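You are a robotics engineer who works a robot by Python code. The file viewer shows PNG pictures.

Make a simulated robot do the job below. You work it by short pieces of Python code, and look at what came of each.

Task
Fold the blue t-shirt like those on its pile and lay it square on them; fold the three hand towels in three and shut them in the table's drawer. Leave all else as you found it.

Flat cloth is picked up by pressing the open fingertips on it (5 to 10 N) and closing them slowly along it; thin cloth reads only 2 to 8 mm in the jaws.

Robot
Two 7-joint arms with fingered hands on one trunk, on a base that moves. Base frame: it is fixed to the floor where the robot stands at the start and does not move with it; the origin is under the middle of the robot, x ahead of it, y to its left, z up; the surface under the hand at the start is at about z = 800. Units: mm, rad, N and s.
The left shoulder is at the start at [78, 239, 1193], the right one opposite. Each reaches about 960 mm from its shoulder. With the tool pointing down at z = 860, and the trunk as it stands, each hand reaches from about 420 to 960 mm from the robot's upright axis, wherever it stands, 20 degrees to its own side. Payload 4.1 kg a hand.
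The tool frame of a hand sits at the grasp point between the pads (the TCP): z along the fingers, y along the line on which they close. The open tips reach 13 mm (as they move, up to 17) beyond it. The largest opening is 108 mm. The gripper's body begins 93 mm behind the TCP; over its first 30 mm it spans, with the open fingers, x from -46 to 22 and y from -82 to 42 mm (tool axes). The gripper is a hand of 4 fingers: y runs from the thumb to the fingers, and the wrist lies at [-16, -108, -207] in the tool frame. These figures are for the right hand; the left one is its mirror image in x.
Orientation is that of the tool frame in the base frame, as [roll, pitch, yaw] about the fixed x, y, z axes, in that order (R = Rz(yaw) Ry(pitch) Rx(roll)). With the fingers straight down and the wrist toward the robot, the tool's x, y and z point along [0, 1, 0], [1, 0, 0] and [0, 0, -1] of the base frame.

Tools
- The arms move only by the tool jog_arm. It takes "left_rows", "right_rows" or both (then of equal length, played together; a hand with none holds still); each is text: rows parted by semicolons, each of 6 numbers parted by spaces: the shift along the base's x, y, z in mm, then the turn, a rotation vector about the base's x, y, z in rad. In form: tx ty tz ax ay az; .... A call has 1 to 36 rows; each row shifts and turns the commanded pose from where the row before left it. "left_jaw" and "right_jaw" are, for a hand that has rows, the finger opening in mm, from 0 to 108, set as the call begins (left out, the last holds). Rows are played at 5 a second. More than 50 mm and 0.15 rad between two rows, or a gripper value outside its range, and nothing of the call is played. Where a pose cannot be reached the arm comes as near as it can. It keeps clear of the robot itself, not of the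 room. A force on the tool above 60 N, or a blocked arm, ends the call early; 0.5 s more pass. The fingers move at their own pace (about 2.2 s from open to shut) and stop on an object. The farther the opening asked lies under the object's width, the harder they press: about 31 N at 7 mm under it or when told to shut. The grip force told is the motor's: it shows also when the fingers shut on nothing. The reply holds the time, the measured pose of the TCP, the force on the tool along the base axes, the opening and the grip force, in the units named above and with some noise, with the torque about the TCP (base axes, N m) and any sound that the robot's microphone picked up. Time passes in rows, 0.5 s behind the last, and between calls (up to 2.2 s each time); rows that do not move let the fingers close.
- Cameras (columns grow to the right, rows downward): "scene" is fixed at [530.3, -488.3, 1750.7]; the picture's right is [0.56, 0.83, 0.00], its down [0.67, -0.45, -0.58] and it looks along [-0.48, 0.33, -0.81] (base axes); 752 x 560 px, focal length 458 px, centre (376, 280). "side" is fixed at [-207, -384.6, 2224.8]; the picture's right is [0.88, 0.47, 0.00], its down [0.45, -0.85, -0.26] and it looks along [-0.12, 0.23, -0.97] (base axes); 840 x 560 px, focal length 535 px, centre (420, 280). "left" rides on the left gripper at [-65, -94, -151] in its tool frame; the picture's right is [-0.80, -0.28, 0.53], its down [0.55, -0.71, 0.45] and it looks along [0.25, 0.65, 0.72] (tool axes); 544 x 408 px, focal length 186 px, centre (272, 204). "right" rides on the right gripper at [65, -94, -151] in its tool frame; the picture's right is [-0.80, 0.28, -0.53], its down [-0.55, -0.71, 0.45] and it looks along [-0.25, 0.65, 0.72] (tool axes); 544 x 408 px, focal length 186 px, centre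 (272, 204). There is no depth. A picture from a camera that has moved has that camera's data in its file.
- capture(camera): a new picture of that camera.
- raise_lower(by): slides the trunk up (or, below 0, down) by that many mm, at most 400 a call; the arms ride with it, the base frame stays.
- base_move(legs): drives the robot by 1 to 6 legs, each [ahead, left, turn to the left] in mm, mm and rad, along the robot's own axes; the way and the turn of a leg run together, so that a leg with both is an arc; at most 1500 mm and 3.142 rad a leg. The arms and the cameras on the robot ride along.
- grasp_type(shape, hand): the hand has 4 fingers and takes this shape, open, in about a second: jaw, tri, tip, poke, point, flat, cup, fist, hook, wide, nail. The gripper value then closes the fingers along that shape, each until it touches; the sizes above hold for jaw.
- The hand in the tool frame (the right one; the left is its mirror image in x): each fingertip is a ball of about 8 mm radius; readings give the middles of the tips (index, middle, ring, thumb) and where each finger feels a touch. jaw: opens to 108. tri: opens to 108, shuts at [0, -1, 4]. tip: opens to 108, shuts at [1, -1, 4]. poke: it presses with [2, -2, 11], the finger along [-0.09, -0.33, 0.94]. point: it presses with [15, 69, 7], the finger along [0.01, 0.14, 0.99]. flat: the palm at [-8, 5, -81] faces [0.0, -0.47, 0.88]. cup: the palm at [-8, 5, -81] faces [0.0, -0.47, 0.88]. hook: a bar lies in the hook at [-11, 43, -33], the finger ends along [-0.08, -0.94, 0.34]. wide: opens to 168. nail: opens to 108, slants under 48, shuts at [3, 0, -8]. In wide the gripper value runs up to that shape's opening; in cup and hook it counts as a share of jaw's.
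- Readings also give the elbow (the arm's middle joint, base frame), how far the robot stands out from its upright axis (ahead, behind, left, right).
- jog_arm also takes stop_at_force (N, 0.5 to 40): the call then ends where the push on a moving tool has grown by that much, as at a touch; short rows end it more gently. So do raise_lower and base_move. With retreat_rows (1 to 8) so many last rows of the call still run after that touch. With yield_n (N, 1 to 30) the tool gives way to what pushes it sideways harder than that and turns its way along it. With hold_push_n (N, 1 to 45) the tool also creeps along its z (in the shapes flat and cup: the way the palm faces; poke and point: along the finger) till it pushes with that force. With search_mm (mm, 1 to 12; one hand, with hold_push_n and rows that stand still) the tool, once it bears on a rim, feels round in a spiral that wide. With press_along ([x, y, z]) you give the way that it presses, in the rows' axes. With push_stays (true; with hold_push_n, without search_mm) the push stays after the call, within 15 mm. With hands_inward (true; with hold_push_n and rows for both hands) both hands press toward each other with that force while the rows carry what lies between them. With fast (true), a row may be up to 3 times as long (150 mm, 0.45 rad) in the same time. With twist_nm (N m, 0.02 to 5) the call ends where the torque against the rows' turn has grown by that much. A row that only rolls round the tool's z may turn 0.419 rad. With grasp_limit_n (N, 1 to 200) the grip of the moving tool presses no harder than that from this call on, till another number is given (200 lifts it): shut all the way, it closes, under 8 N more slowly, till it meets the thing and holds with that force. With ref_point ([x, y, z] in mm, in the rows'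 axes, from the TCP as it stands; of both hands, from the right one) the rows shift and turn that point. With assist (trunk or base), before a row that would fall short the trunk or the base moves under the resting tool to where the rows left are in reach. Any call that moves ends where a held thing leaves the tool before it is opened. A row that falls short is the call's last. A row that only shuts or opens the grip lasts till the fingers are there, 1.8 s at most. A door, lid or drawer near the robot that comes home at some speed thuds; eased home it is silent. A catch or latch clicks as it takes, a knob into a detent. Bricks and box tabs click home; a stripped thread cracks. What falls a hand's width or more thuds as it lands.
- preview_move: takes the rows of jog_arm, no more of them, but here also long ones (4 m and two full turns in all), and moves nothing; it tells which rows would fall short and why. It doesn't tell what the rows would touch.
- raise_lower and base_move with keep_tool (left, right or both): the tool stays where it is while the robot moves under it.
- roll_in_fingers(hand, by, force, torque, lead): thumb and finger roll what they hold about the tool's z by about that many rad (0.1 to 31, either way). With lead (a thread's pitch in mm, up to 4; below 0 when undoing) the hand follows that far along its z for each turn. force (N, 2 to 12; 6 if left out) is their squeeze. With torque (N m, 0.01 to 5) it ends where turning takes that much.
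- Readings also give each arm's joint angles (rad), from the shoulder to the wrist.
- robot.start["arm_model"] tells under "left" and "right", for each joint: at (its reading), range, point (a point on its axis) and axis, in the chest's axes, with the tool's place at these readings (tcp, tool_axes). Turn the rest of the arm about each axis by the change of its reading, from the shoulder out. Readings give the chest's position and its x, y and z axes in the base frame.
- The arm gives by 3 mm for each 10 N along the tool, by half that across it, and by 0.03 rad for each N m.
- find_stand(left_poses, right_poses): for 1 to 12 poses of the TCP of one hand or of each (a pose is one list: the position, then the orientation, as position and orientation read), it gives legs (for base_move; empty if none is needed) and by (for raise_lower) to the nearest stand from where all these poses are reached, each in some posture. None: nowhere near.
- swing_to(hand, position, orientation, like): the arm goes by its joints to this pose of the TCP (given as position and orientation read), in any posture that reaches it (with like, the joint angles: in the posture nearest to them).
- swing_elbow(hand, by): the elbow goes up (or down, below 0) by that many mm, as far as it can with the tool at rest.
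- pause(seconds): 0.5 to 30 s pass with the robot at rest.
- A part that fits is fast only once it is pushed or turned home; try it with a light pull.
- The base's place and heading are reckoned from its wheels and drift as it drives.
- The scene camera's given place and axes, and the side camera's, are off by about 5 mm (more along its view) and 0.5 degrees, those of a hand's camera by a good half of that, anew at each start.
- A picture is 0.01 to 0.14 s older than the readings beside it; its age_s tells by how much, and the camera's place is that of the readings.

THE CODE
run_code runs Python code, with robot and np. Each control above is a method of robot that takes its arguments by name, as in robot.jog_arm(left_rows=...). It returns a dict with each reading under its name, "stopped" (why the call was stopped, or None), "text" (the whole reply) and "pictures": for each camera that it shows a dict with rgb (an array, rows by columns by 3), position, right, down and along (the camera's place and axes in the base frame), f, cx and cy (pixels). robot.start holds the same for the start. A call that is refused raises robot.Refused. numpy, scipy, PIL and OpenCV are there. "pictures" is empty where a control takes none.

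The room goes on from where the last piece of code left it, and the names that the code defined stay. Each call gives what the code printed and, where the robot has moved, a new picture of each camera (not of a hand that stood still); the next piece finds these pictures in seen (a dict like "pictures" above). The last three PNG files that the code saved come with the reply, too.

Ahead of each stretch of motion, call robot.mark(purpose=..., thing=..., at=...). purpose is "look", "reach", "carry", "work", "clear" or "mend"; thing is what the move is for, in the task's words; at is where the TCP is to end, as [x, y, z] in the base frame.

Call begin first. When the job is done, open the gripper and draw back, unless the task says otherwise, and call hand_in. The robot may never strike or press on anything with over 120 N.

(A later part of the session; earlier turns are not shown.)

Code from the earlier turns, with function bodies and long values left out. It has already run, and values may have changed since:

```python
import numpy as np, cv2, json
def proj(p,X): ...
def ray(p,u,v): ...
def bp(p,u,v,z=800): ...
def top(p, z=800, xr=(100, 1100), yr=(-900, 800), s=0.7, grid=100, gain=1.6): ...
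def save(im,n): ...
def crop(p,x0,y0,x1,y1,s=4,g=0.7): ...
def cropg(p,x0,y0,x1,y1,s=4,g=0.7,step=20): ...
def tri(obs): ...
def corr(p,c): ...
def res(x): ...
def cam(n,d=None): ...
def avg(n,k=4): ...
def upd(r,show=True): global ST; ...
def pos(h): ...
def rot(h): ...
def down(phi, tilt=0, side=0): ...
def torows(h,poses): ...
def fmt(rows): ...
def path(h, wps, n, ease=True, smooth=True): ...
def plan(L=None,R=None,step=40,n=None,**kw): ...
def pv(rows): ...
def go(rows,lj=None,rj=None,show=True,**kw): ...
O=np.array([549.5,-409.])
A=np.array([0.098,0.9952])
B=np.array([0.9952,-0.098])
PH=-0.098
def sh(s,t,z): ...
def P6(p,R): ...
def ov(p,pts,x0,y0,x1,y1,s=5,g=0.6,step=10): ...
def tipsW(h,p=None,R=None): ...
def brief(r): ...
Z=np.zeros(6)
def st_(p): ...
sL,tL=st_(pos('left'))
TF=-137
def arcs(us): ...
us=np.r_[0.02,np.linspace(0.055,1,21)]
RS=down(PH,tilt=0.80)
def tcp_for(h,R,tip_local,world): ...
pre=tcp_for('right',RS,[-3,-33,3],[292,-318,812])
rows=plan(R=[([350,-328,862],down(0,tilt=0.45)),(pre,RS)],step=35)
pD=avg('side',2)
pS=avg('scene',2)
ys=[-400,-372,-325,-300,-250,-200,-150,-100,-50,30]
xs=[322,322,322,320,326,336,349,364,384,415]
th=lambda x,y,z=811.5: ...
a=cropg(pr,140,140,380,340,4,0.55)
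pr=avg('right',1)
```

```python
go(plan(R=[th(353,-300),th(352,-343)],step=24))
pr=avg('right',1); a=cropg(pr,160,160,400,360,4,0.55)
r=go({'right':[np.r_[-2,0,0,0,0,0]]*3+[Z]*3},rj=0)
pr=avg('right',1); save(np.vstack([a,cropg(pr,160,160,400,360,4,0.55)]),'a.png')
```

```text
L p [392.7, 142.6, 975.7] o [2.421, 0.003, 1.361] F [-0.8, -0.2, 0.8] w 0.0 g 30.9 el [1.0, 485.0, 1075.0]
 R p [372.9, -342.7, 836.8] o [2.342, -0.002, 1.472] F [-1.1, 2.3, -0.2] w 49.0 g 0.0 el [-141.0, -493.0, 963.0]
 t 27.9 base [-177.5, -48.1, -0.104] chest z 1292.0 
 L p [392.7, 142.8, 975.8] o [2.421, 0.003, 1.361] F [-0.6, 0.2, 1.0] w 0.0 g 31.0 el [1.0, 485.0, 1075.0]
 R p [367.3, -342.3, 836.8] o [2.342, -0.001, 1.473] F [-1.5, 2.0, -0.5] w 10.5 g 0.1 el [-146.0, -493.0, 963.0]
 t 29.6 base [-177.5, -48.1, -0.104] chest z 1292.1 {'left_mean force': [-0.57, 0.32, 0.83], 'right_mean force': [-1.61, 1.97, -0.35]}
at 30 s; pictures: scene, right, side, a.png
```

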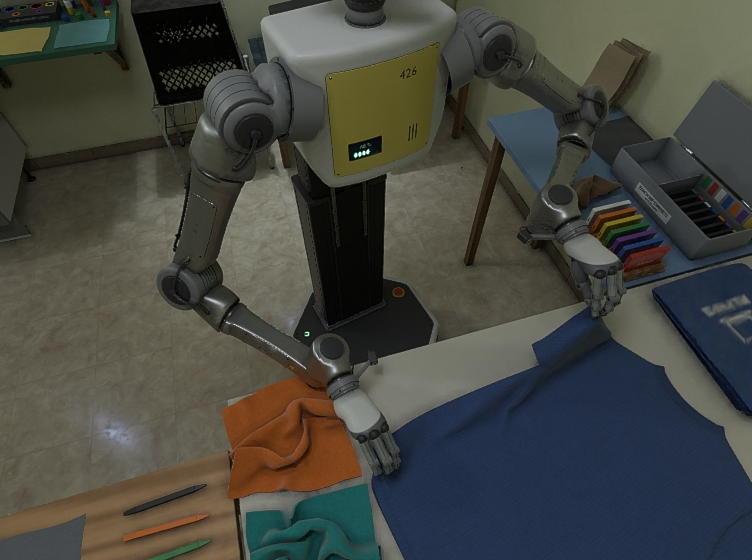

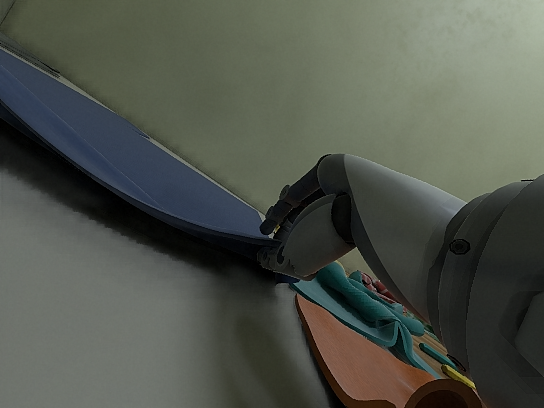

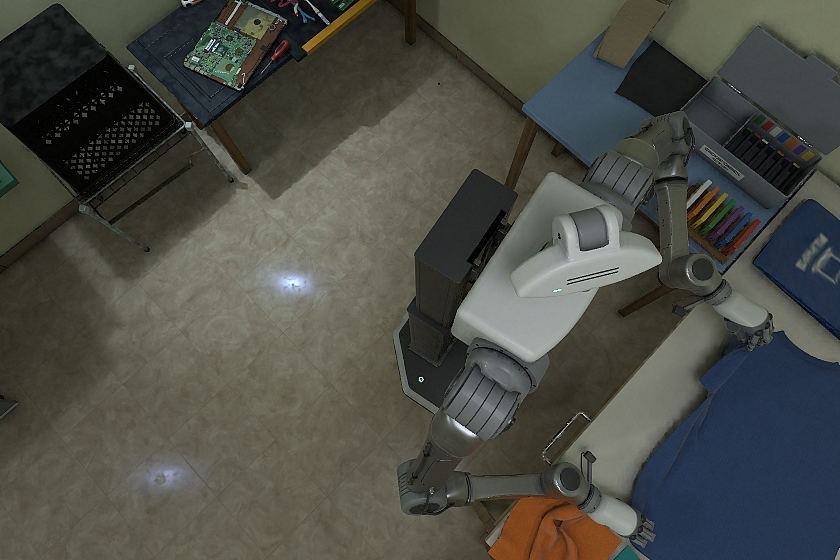

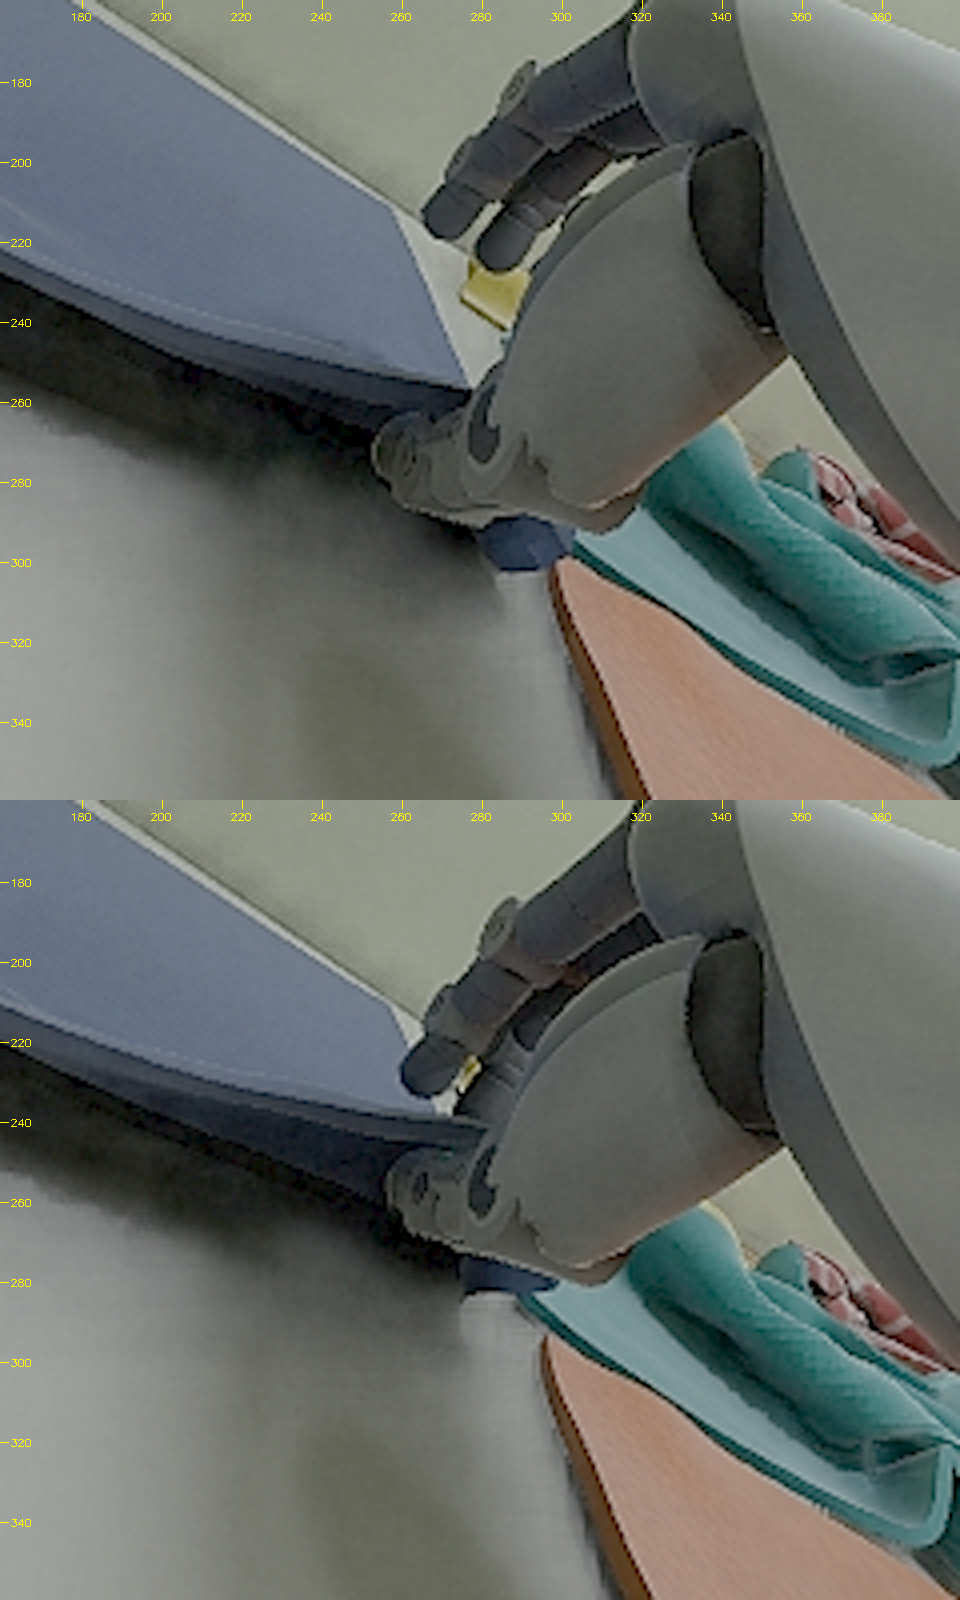

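```python
pr=avg('right',1); save(cropg(pr,180,180,340,300,5,0.55),'a.png')
sR,tR=st_(pos('right')); print(sR,tR)
Lp=[];Rp=[]
n=14
for i in range(1,n+1):
    w=i/n; w=0.7*w+0.3*(1-np.cos(np.pi*w))/2
    u=us[8]+(1-us[8])*w; th_=np.pi*u; rl=TF-tL
    Lp.append((sh(sL-3*w,TF-7*w-rl*np.cos(th_),803+(0.84-0.1*w)*rl*np.sin(th_)+22*u), down(-0.28+0.18*u,tilt=np.pi/2*(1-u)**1.6)))
    t0=np.arccos((TF-tR)/80); a=t0+(np.pi-t0)*w
    z=np.interp(w,[0,0.2,0.4,0.7,1],[837,858,866,853,824])
    Rp.append((sh(sR-4*w,TF-80*np.cos(a),z),down(PH,tilt=0.8-0.95*w)))
rows={'left':torows('left',Lp),'right':torows('right',Rp)}; pv(rows)
robot.mark(purpose='work',thing='blue t-shirt, fold near side in',at=Lp[-1][0].tolist())
r=go(rows)
```

```text
48.524239999999985 -187.86203999999998
14 rows; every row is in reach
left fingertips at the last pose, as now bent (base frame): [[668.0, 102.0, 821.0], [669.0, 121.0, 820.0], [670.0, 139.0, 825.0], [659.0, 112.0, 821.0]]
right fingertips at the last pose, as now bent (base frame): [[499.0, -350.0, 820.0], [497.0, -369.0, 819.0], [494.0, -386.0, 824.0], [488.0, -357.0, 821.0]]
 L p [666.1, 112.0, 824.5] o [-3.14, 0.002, 1.47] F [-1.4, -0.2, -0.6] w 0.0 g 30.7 el [257.0, 279.0, 1125.0]
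 R p [497.3, -360.1, 823.9] o [-2.997, -0.007, 1.477] F [0.3, 0.1, -0.8] w 0.0 g 30.9 el [107.0, -515.0, 1079.0]
 t 34.5 base [-177.5, -48.1, -0.104] chest z 1292.1
at 35 s; pictures: scene, right, left, side, a.png
```

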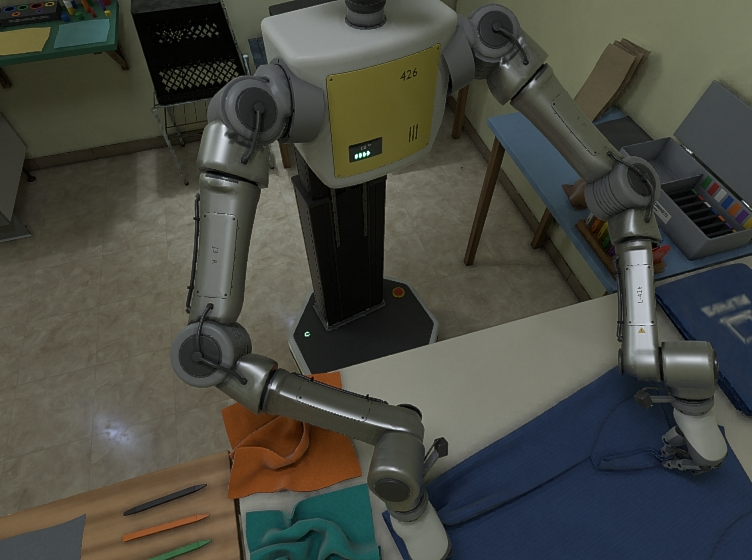

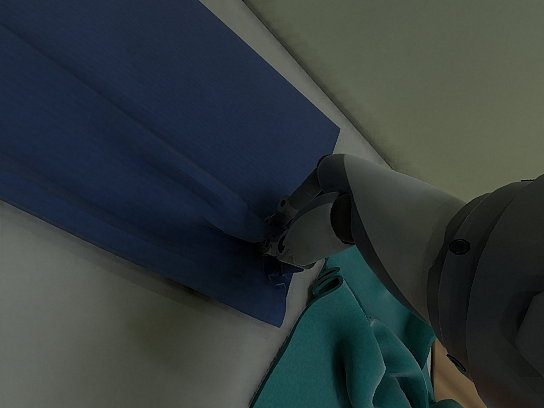

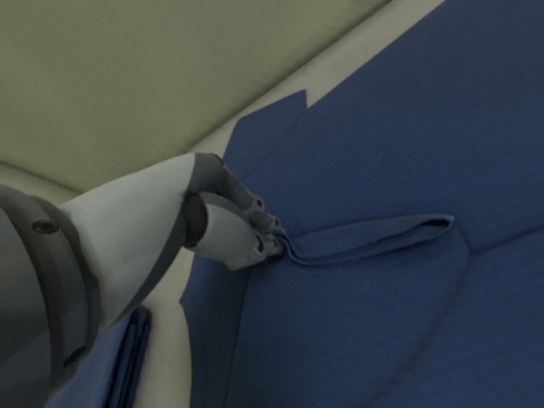

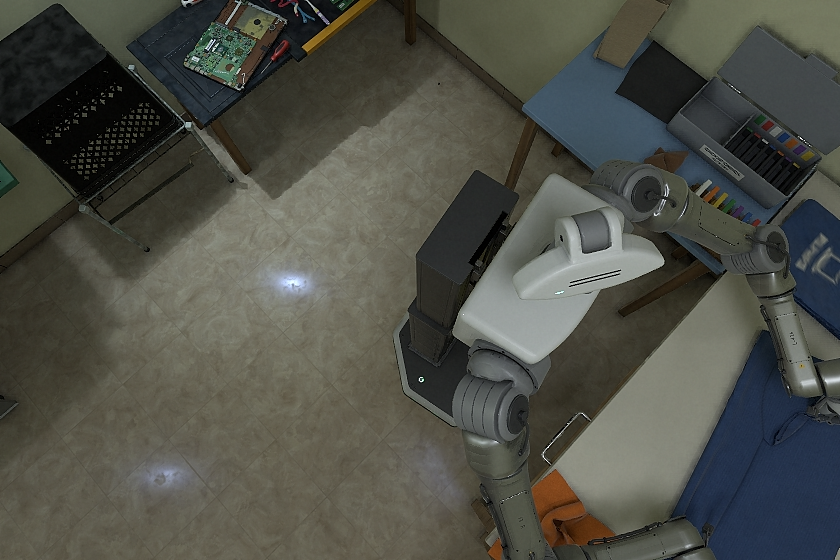

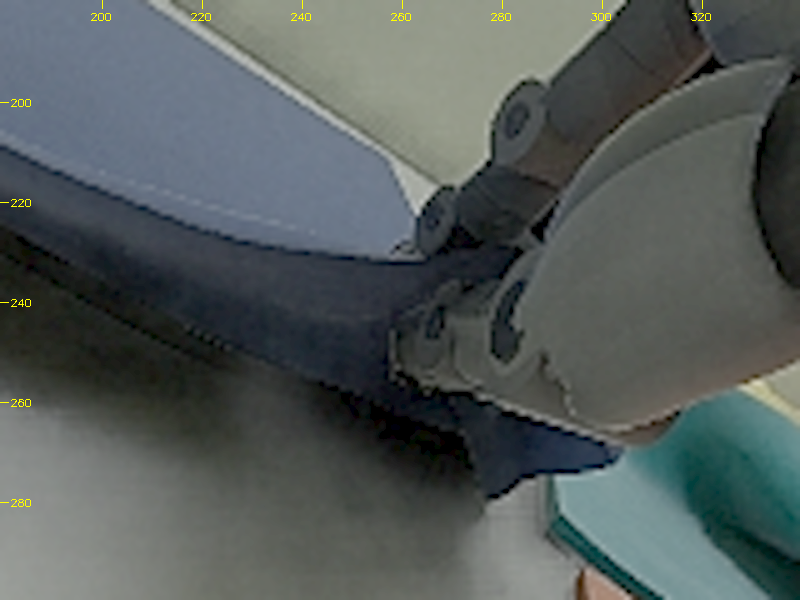

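```python
def topF(p,o,a,sr,tr,z=803,s=1.2,grid=50,gain=1.9,gam=0.8):
    # view in a turned frame: right = -a (s falls), up = b ; labels are frame coordinates
    a=np.array(a); b=np.array([a[1],-a[0]])
    H=int((tr[1]-tr[0])*s); W=int((sr[1]-sr[0])*s)
    ts=tr[1]-(np.arange(H)+.5)/s; ss=sr[1]-(np.arange(W)+.5)/s
    T_,S_=np.meshgrid(ts,ss,indexing='ij')
    X=np.concatenate([np.array(o)+S_[...,None]*a+T_[...,None]*b,np.full((H,W,1),z)],-1)
    uv,d=proj(p,X); uv-=0.5; uv[d<=0]=-1e4
    im=cv2.remap(np.ascontiguousarray(p['rgb']),uv[...,0].astype('f4'),uv[...,1].astype('f4'),cv2.INTER_CUBIC)
    im=(255*np.clip((im/255.)**gam*gain/1.2,0,1)).astype('u1').copy(); o2=im.copy()
    for x in range(int(np.ceil(tr[0]/grid)*grid),int(tr[1])+1,grid):
        r=int((tr[1]-x)*s); cv2.line(o2,(0,r),(W,r),(255,255,255),1)
        for q in(im,o2): cv2.putText(q,str(x),(2,r-2),0,0.4,(255,0,0),1)
    for y in range(int(np.ceil(sr[0]/grid)*grid),int(sr[1])+1,grid):
        c=int((sr[1]-y)*s); cv2.line(o2,(c,0),(c,H),(255,255,255),1)
        for q in(im,o2): cv2.putText(q,str(y),(c+2,12),0,0.4,(255,0,0),1)
    return cv2.addWeighted(im,0.8,o2,0.2,0)
def topS(p,z=803,sr=(-60,780),tr=(-260,420),**k): return topF(p,O,A,sr,tr,z,**k)
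pD=avg('side',3); pS=avg('scene',3); pr=avg('right',2); pl=avg('left',2)
save(np.vstack([topS(pD,tr=(-220,250)),topS(pS,tr=(-220,250))]),'a.png'); save(topS(pr,gain=2.3),'b.png'); save(topS(pl,sr=(0,900),tr=(-150,450)),'c.png')
```

```text
at 35 s; pictures: a.png, b.png, c.png
```

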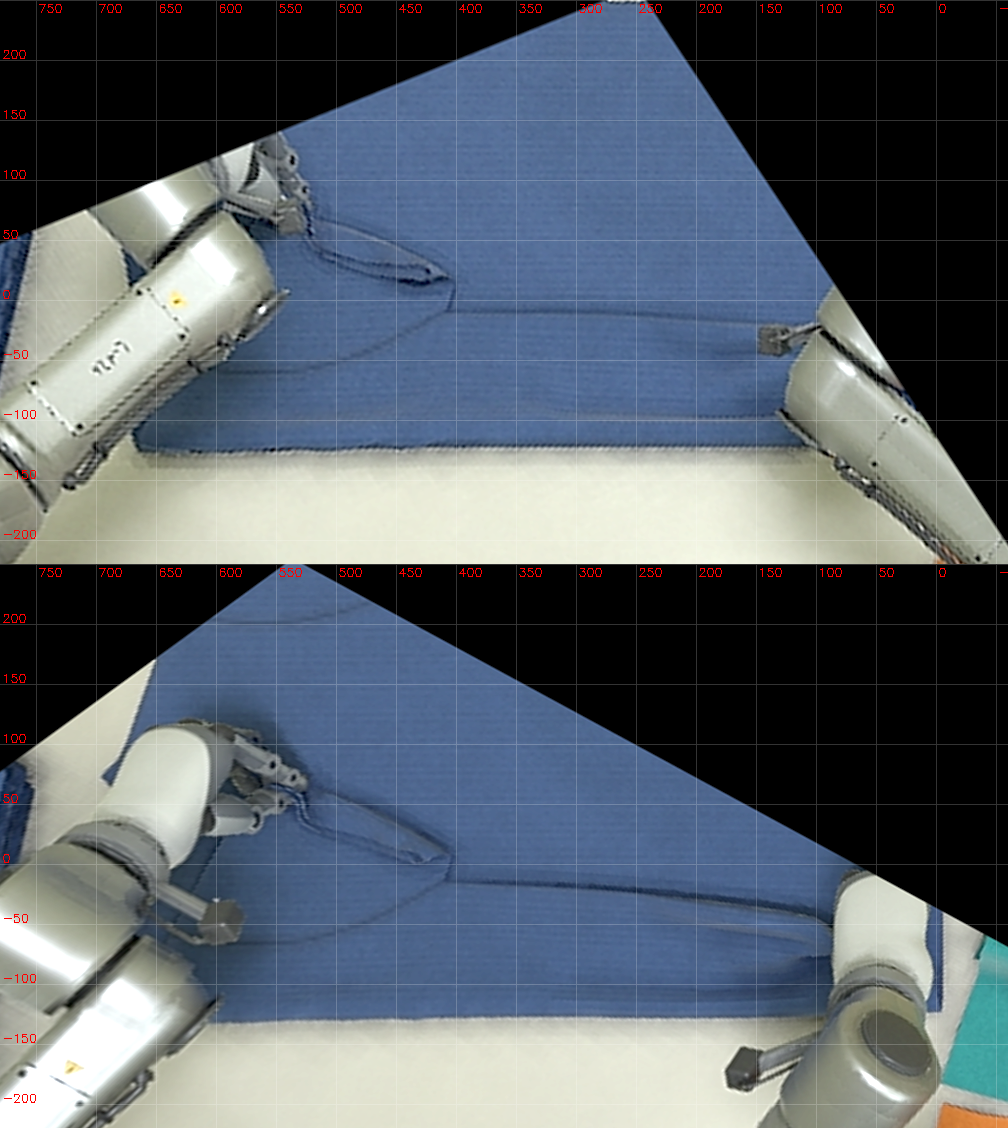

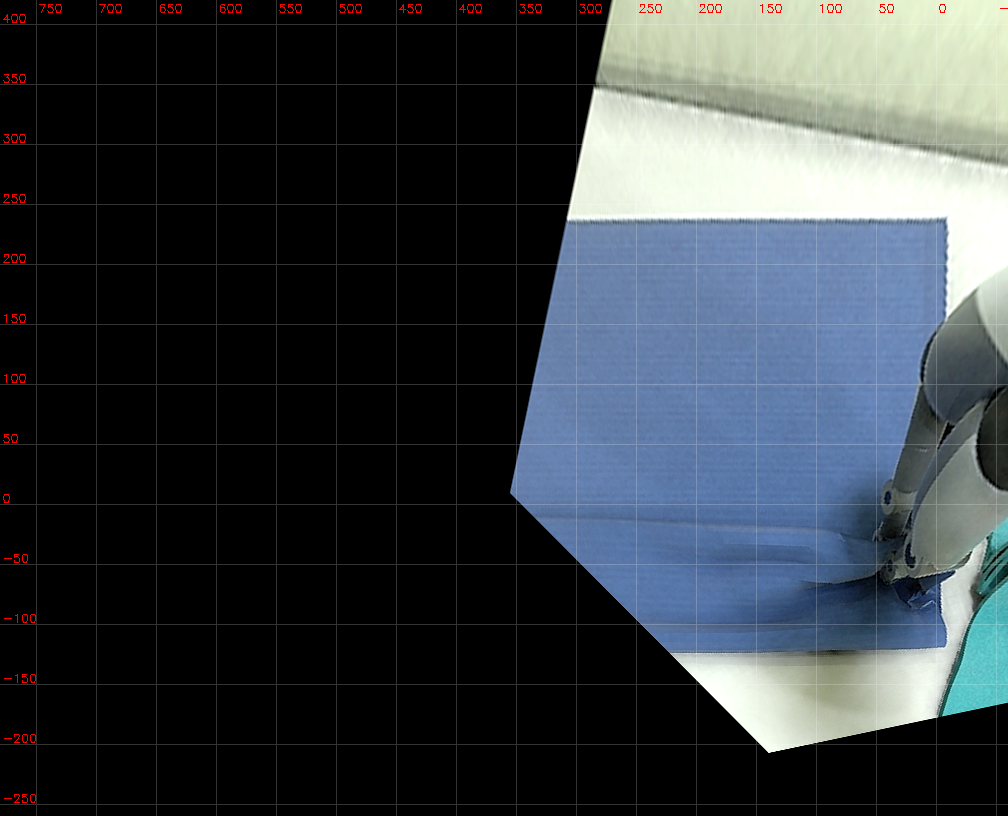

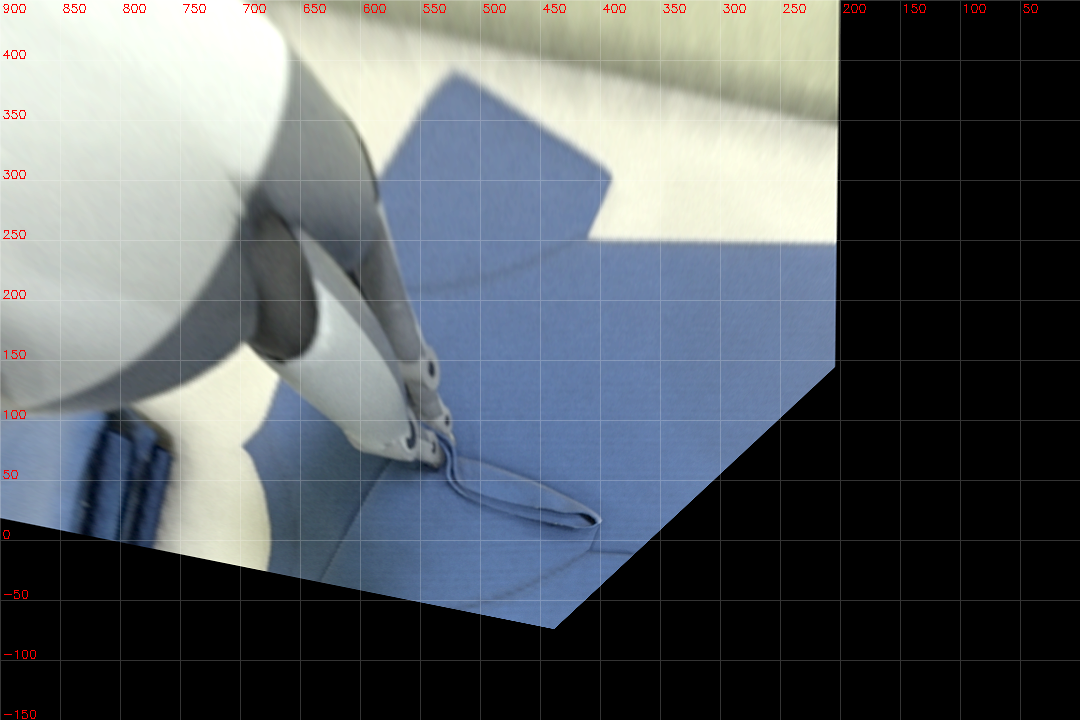

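```python
robot.mark(purpose='clear',thing='blue t-shirt, near side',at=sh(507,-25,880).tolist())
b3=np.r_[B,0]
go({'left':[np.r_[b3*2.5,0,0,0]]*4,'right':[np.r_[b3*2.5,0,0,0]]*4},lj=60,rj=50)
RLd=down(PH); RRd=down(PH,tilt=-0.3)
rows=plan(L=[(sh(531,98,826),None),(sh(525,95,870),RLd),(sh(507,-25,885),RLd)],R=[(sh(45,-25,826),None),(sh(70,-25,872),None),(sh(270,-80,890),RRd)],step=36)
r=go(rows,lj=108)
pD=avg('side',2); pS=avg('scene',2)
save(np.vstack([topS(pD,tr=(-220,250)),topS(pS,tr=(-220,250))]),'a.png')
```

```text
L p [676.0, 111.8, 824.7] o [-3.14, 0.0, 1.47] F [-1.6, -0.5, 0.6] w 59.8 g 0.1 el [261.0, 267.0, 1127.1]
 R p [507.1, -360.8, 823.9] o [-2.997, -0.005, 1.476] F [-0.3, 0.5, -0.1] w 50.3 g 0.1 el [113.0, -509.0, 1081.0]
 t 36.4 base [-177.5, -48.1, -0.104] chest z 1292.1 
 L p [573.4, 98.5, 885.5] o [-3.142, 0.002, 1.47] F [-0.1, 0.5, -0.3] w 105.1 g 0.1 el [224.0, 366.0, 1139.9]
 R p [496.8, -132.1, 890.3] o [-2.838, 0.002, 1.468] F [-0.1, 0.7, -0.4] w 50.3 g 0.1 el [199.0, -376.0, 1098.0]
 t 39.0 base [-177.5, -48.1, -0.104] chest z 1291.7
at 39 s; pictures: scene, right, left, side, a.png
```

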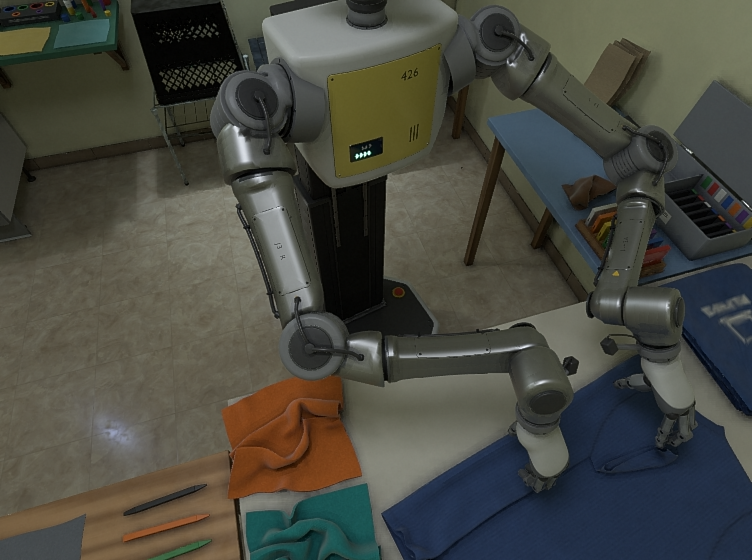

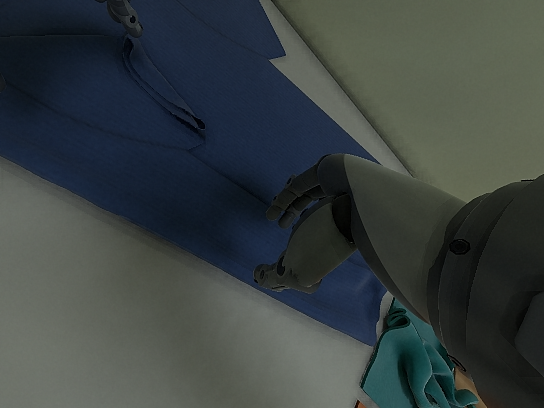

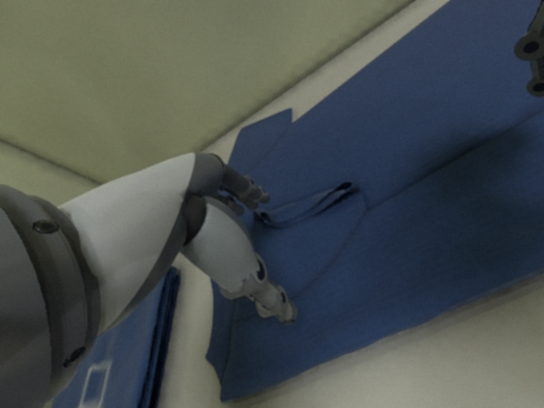

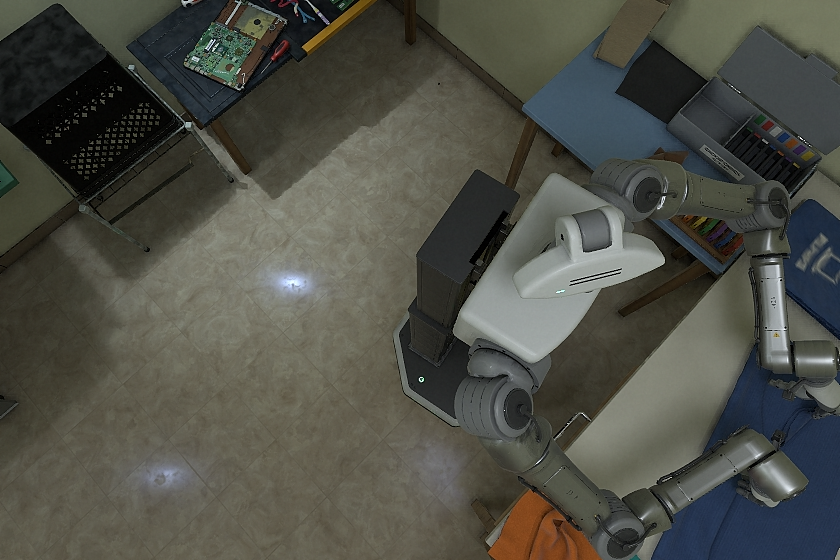

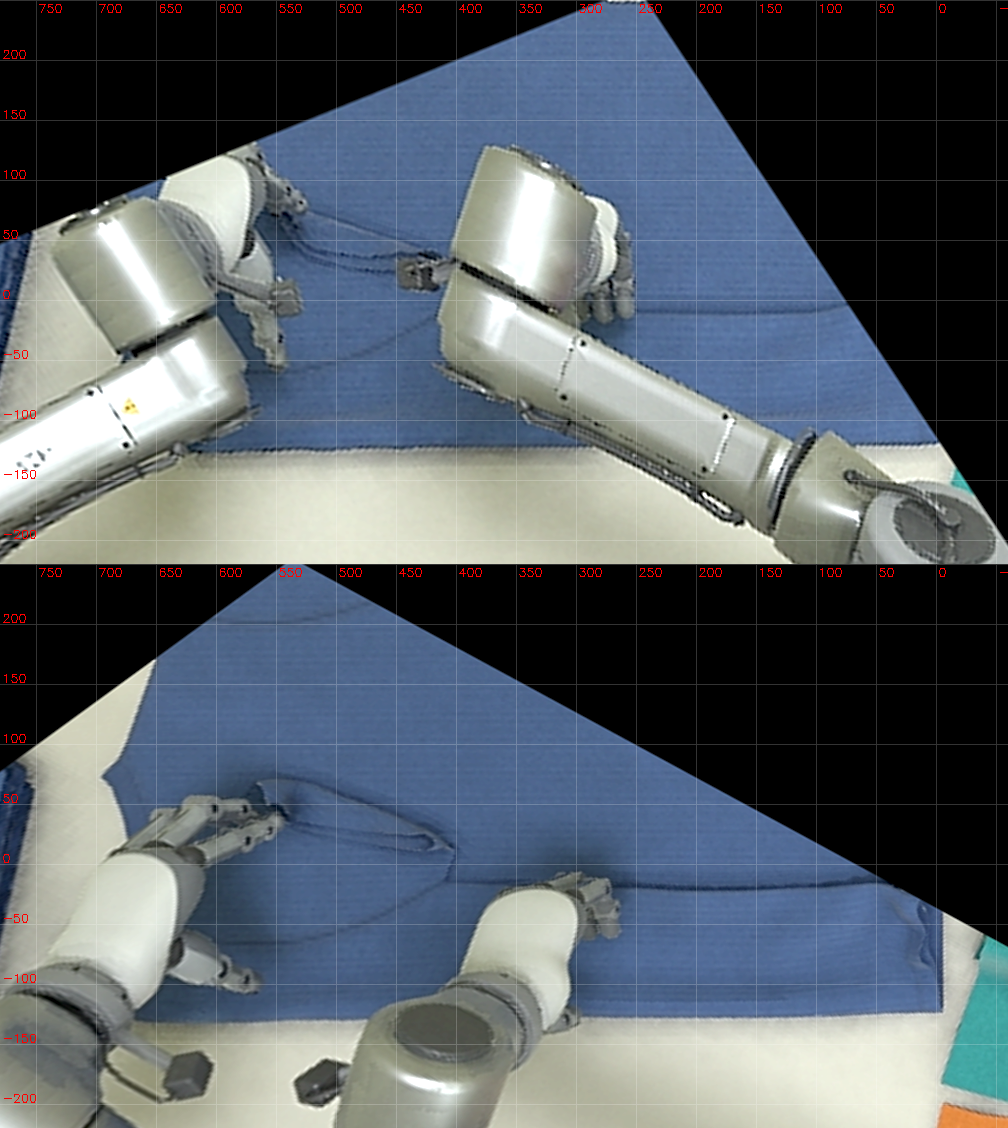

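```python
pr=avg('right',3); pl=avg('left',3)
save(cropg(pr,80,0,240,170,5,0.5),'a.png'); save(cropg(pl,220,140,400,280,5,0.55),'b.png'); save(cropg(pS,570,400,710,500,7,0.55),'c.png')
```

```text
at 39 s; pictures: a.png, b.png, c.png
```

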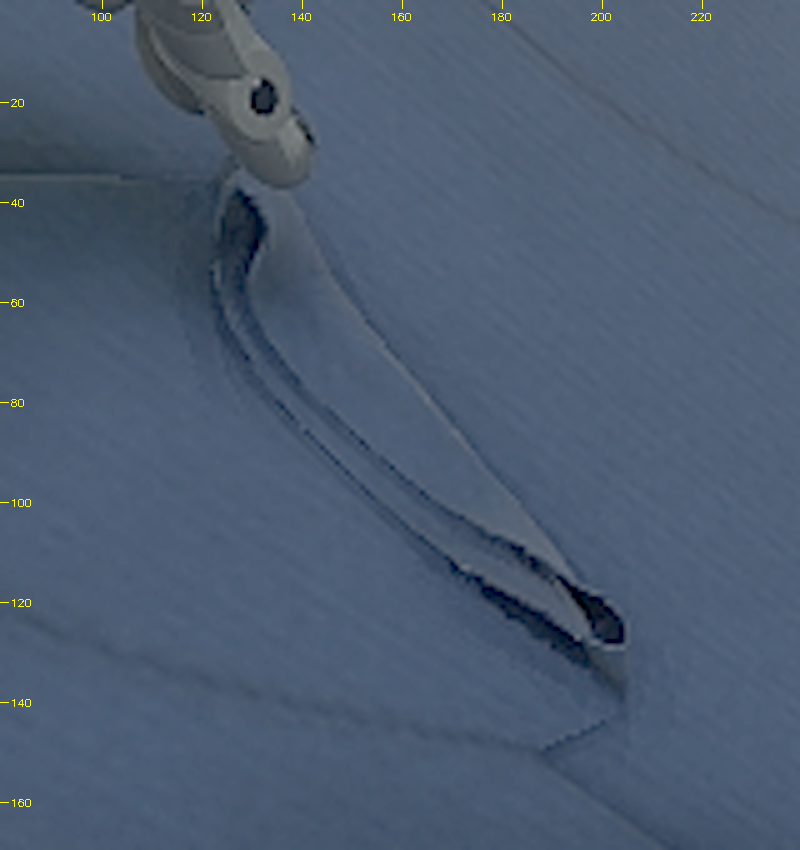

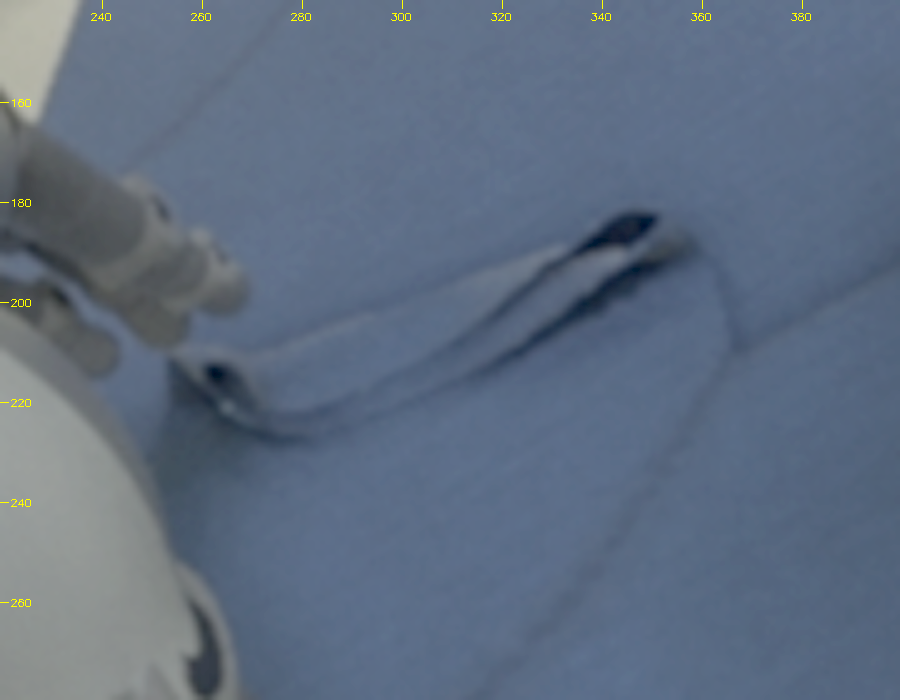

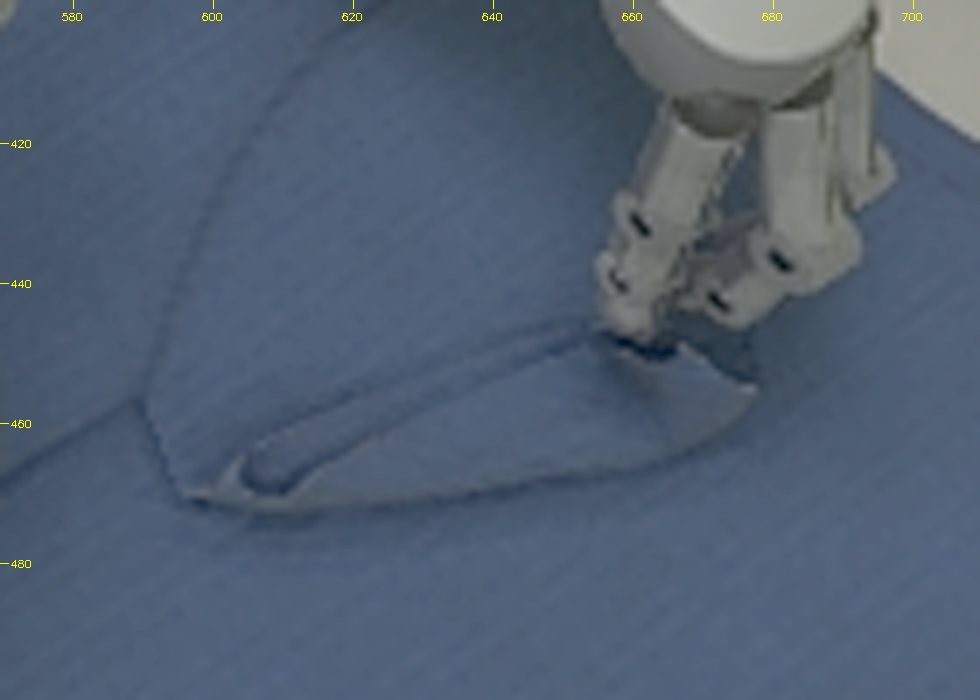

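```python
robot.mark(purpose='reach',thing='blue t-shirt, far sleeve',at=sh(507,280,814).tolist())
r=upd(robot.base_move(legs=[[290,0,0]]))
print(st_(pos('left')),st_(pos('right')))
pr=avg('right',2); pl=avg('left',2)
save(topS(pr,gain=2.3,sr=(-60,900),tr=(-150,480)),'a.png'); save(topS(pl,sr=(-60,900),tr=(-150,480)),'b.png')
```

```text
L p [861.6, 69.8, 886.5] o [-3.142, 0.002, 1.47] F [-1.4, 0.2, 0.4] w 105.1 g 0.1 el [513.0, 337.0, 1140.0]
 R p [784.8, -160.9, 891.1] o [-2.84, 0.002, 1.468] F [-0.2, 1.1, -0.1] w 50.3 g 0.0 el [488.0, -405.0, 1098.0]
 t 41.6 base [110.2, -79.2, -0.101] chest z 1291.7 
(np.float64(507.08756), np.float64(263.67952)) (np.float64(269.96852), np.float64(209.85675999999995))
at 42 s; pictures: scene, right, left, side, a.png, b.png
```

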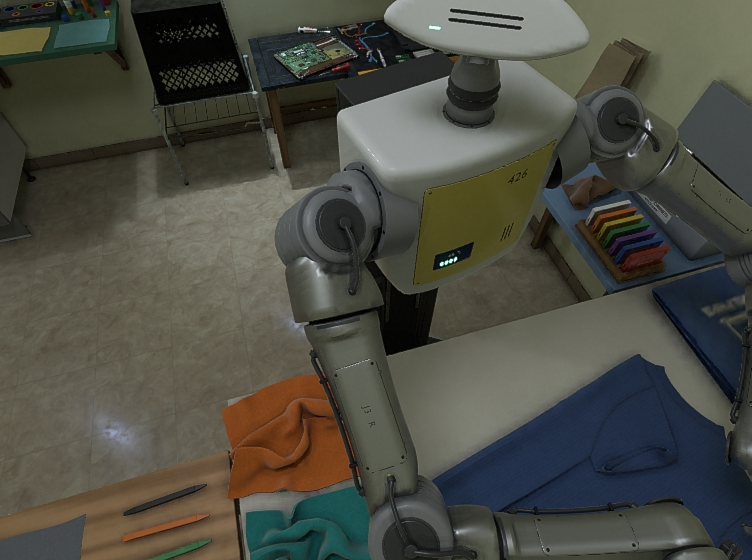

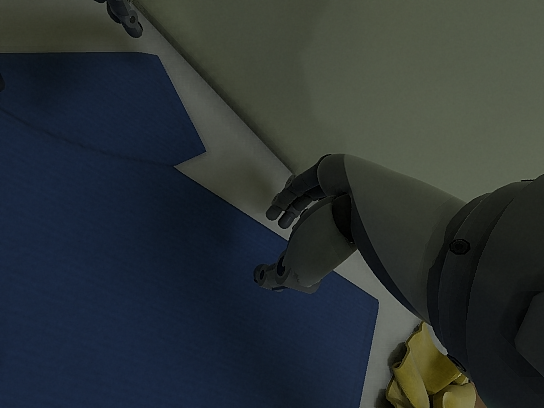

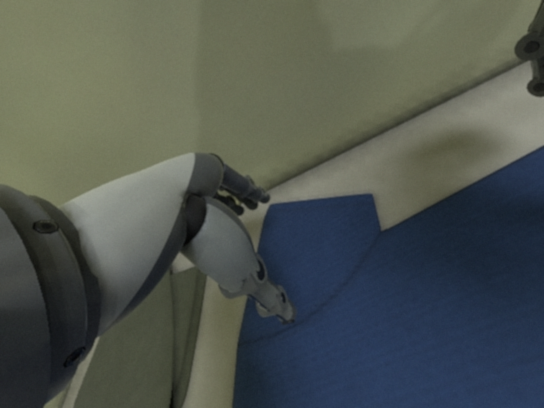

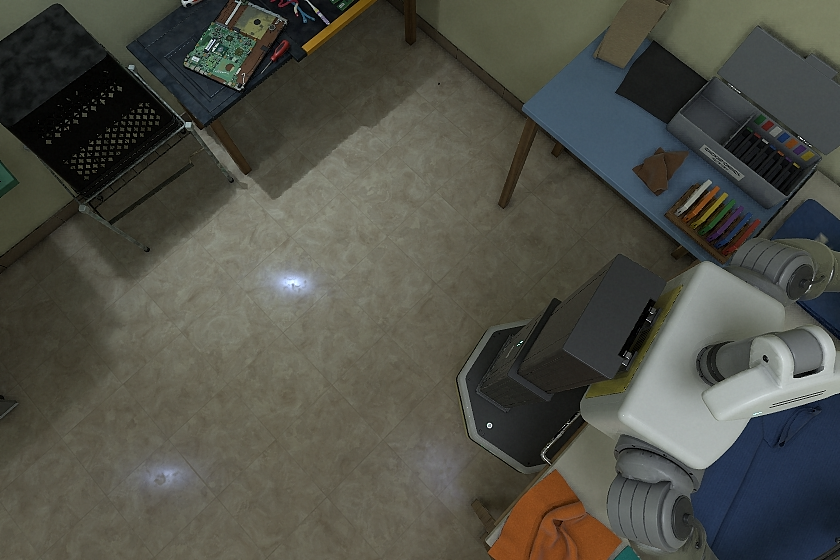

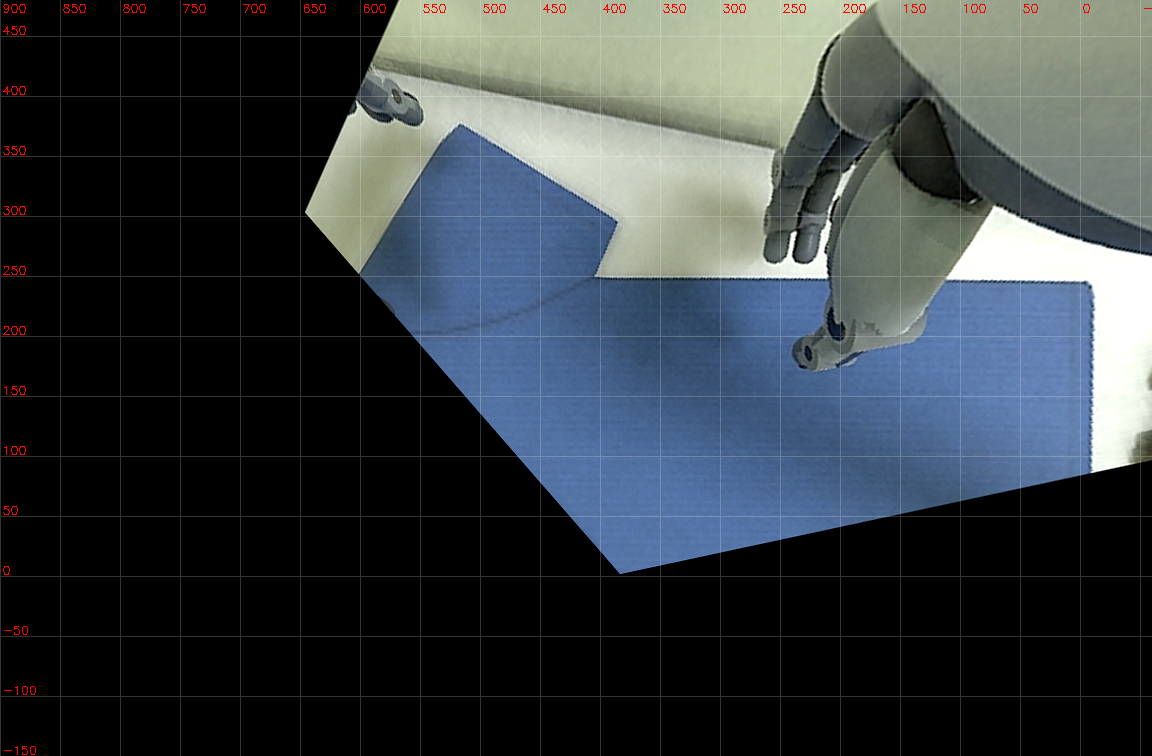

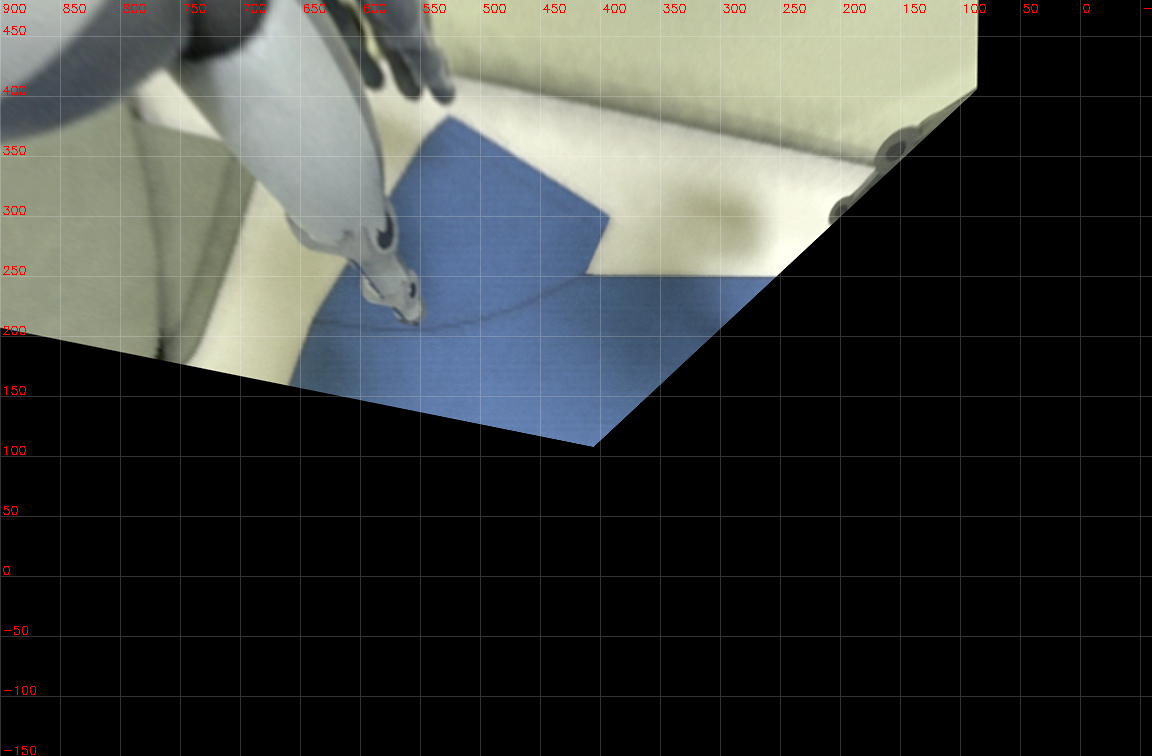

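```python
RLp=down(PH,tilt=0.02)
go(plan(L=[(sh(503,288,822),RLp)],step=22),lj=108,show=False)
r=go(plan(L=[(sh(503,288,806),RLp)],n=4,ease=False),stop_at_force=6); print(r['left_fingertips'])
r=go({'left':[np.r_[-b3*3.0,0,0,0]]*17+[Z]*3},lj=0,hold_push_n=8); print(r['left_fingertips'])
pr=avg('right',2); pl=avg('left',2)
save(cropg(pl,190,150,370,330,5,0.55),'a.png'); save(cropg(pr,0,0,260,200,4,0.5),'b.png')
```

```text
STOPPED: stopped in row 4 (left hand): the force on the tool changed by as much as was asked; the commanded pose now lies on the row's line, as far along as th
 L p [886.6, 62.4, 812.7] o [3.119, 0.004, 1.476] F [-0.3, 2.2, 1.4] w 103.7 g 0.0 el [512.0, 296.0, 1099.0]
 R p [785.7, -160.9, 890.4] o [-2.838, 0.002, 1.468] F [0.3, 0.7, -0.8] w 50.3 g 0.1 el [488.0, -405.0, 1098.0]
 t 45.1 base [110.0, -79.2, -0.101] chest z 1291.6 
[[-8.1, 58.5, 3.9], [9.9, 62.1, 3.7], [28.5, 61.7, 0.4], [7.5, -61.8, 1.3]]
 L p [836.3, 67.7, 815.2] o [3.117, 0.004, 1.475] F [1.5, 1.5, 10.5] w 0.0 g 27.5 el [484.0, 330.0, 1089.0]
 R p [785.4, -161.2, 890.5] o [-2.838, 0.002, 1.468] F [0.0, 1.6, -1.0] w 50.3 g 0.1 el [488.0, -405.0, 1098.0]
 t 49.6 base [110.0, -79.2, -0.101] chest z 1291.7 {'left_mean force': [2.09, 1.79, 10.25], 'right_mean force': [-0.07, 1.64, -0.85]}
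[[-8.0, 7.2, 4.7], [9.8, 3.9, 5.5], [27.2, -0.6, 0.9], [-0.1, -13.8, 4.5]]
at 50 s; pictures: scene, left, side, a.png, b.png
```

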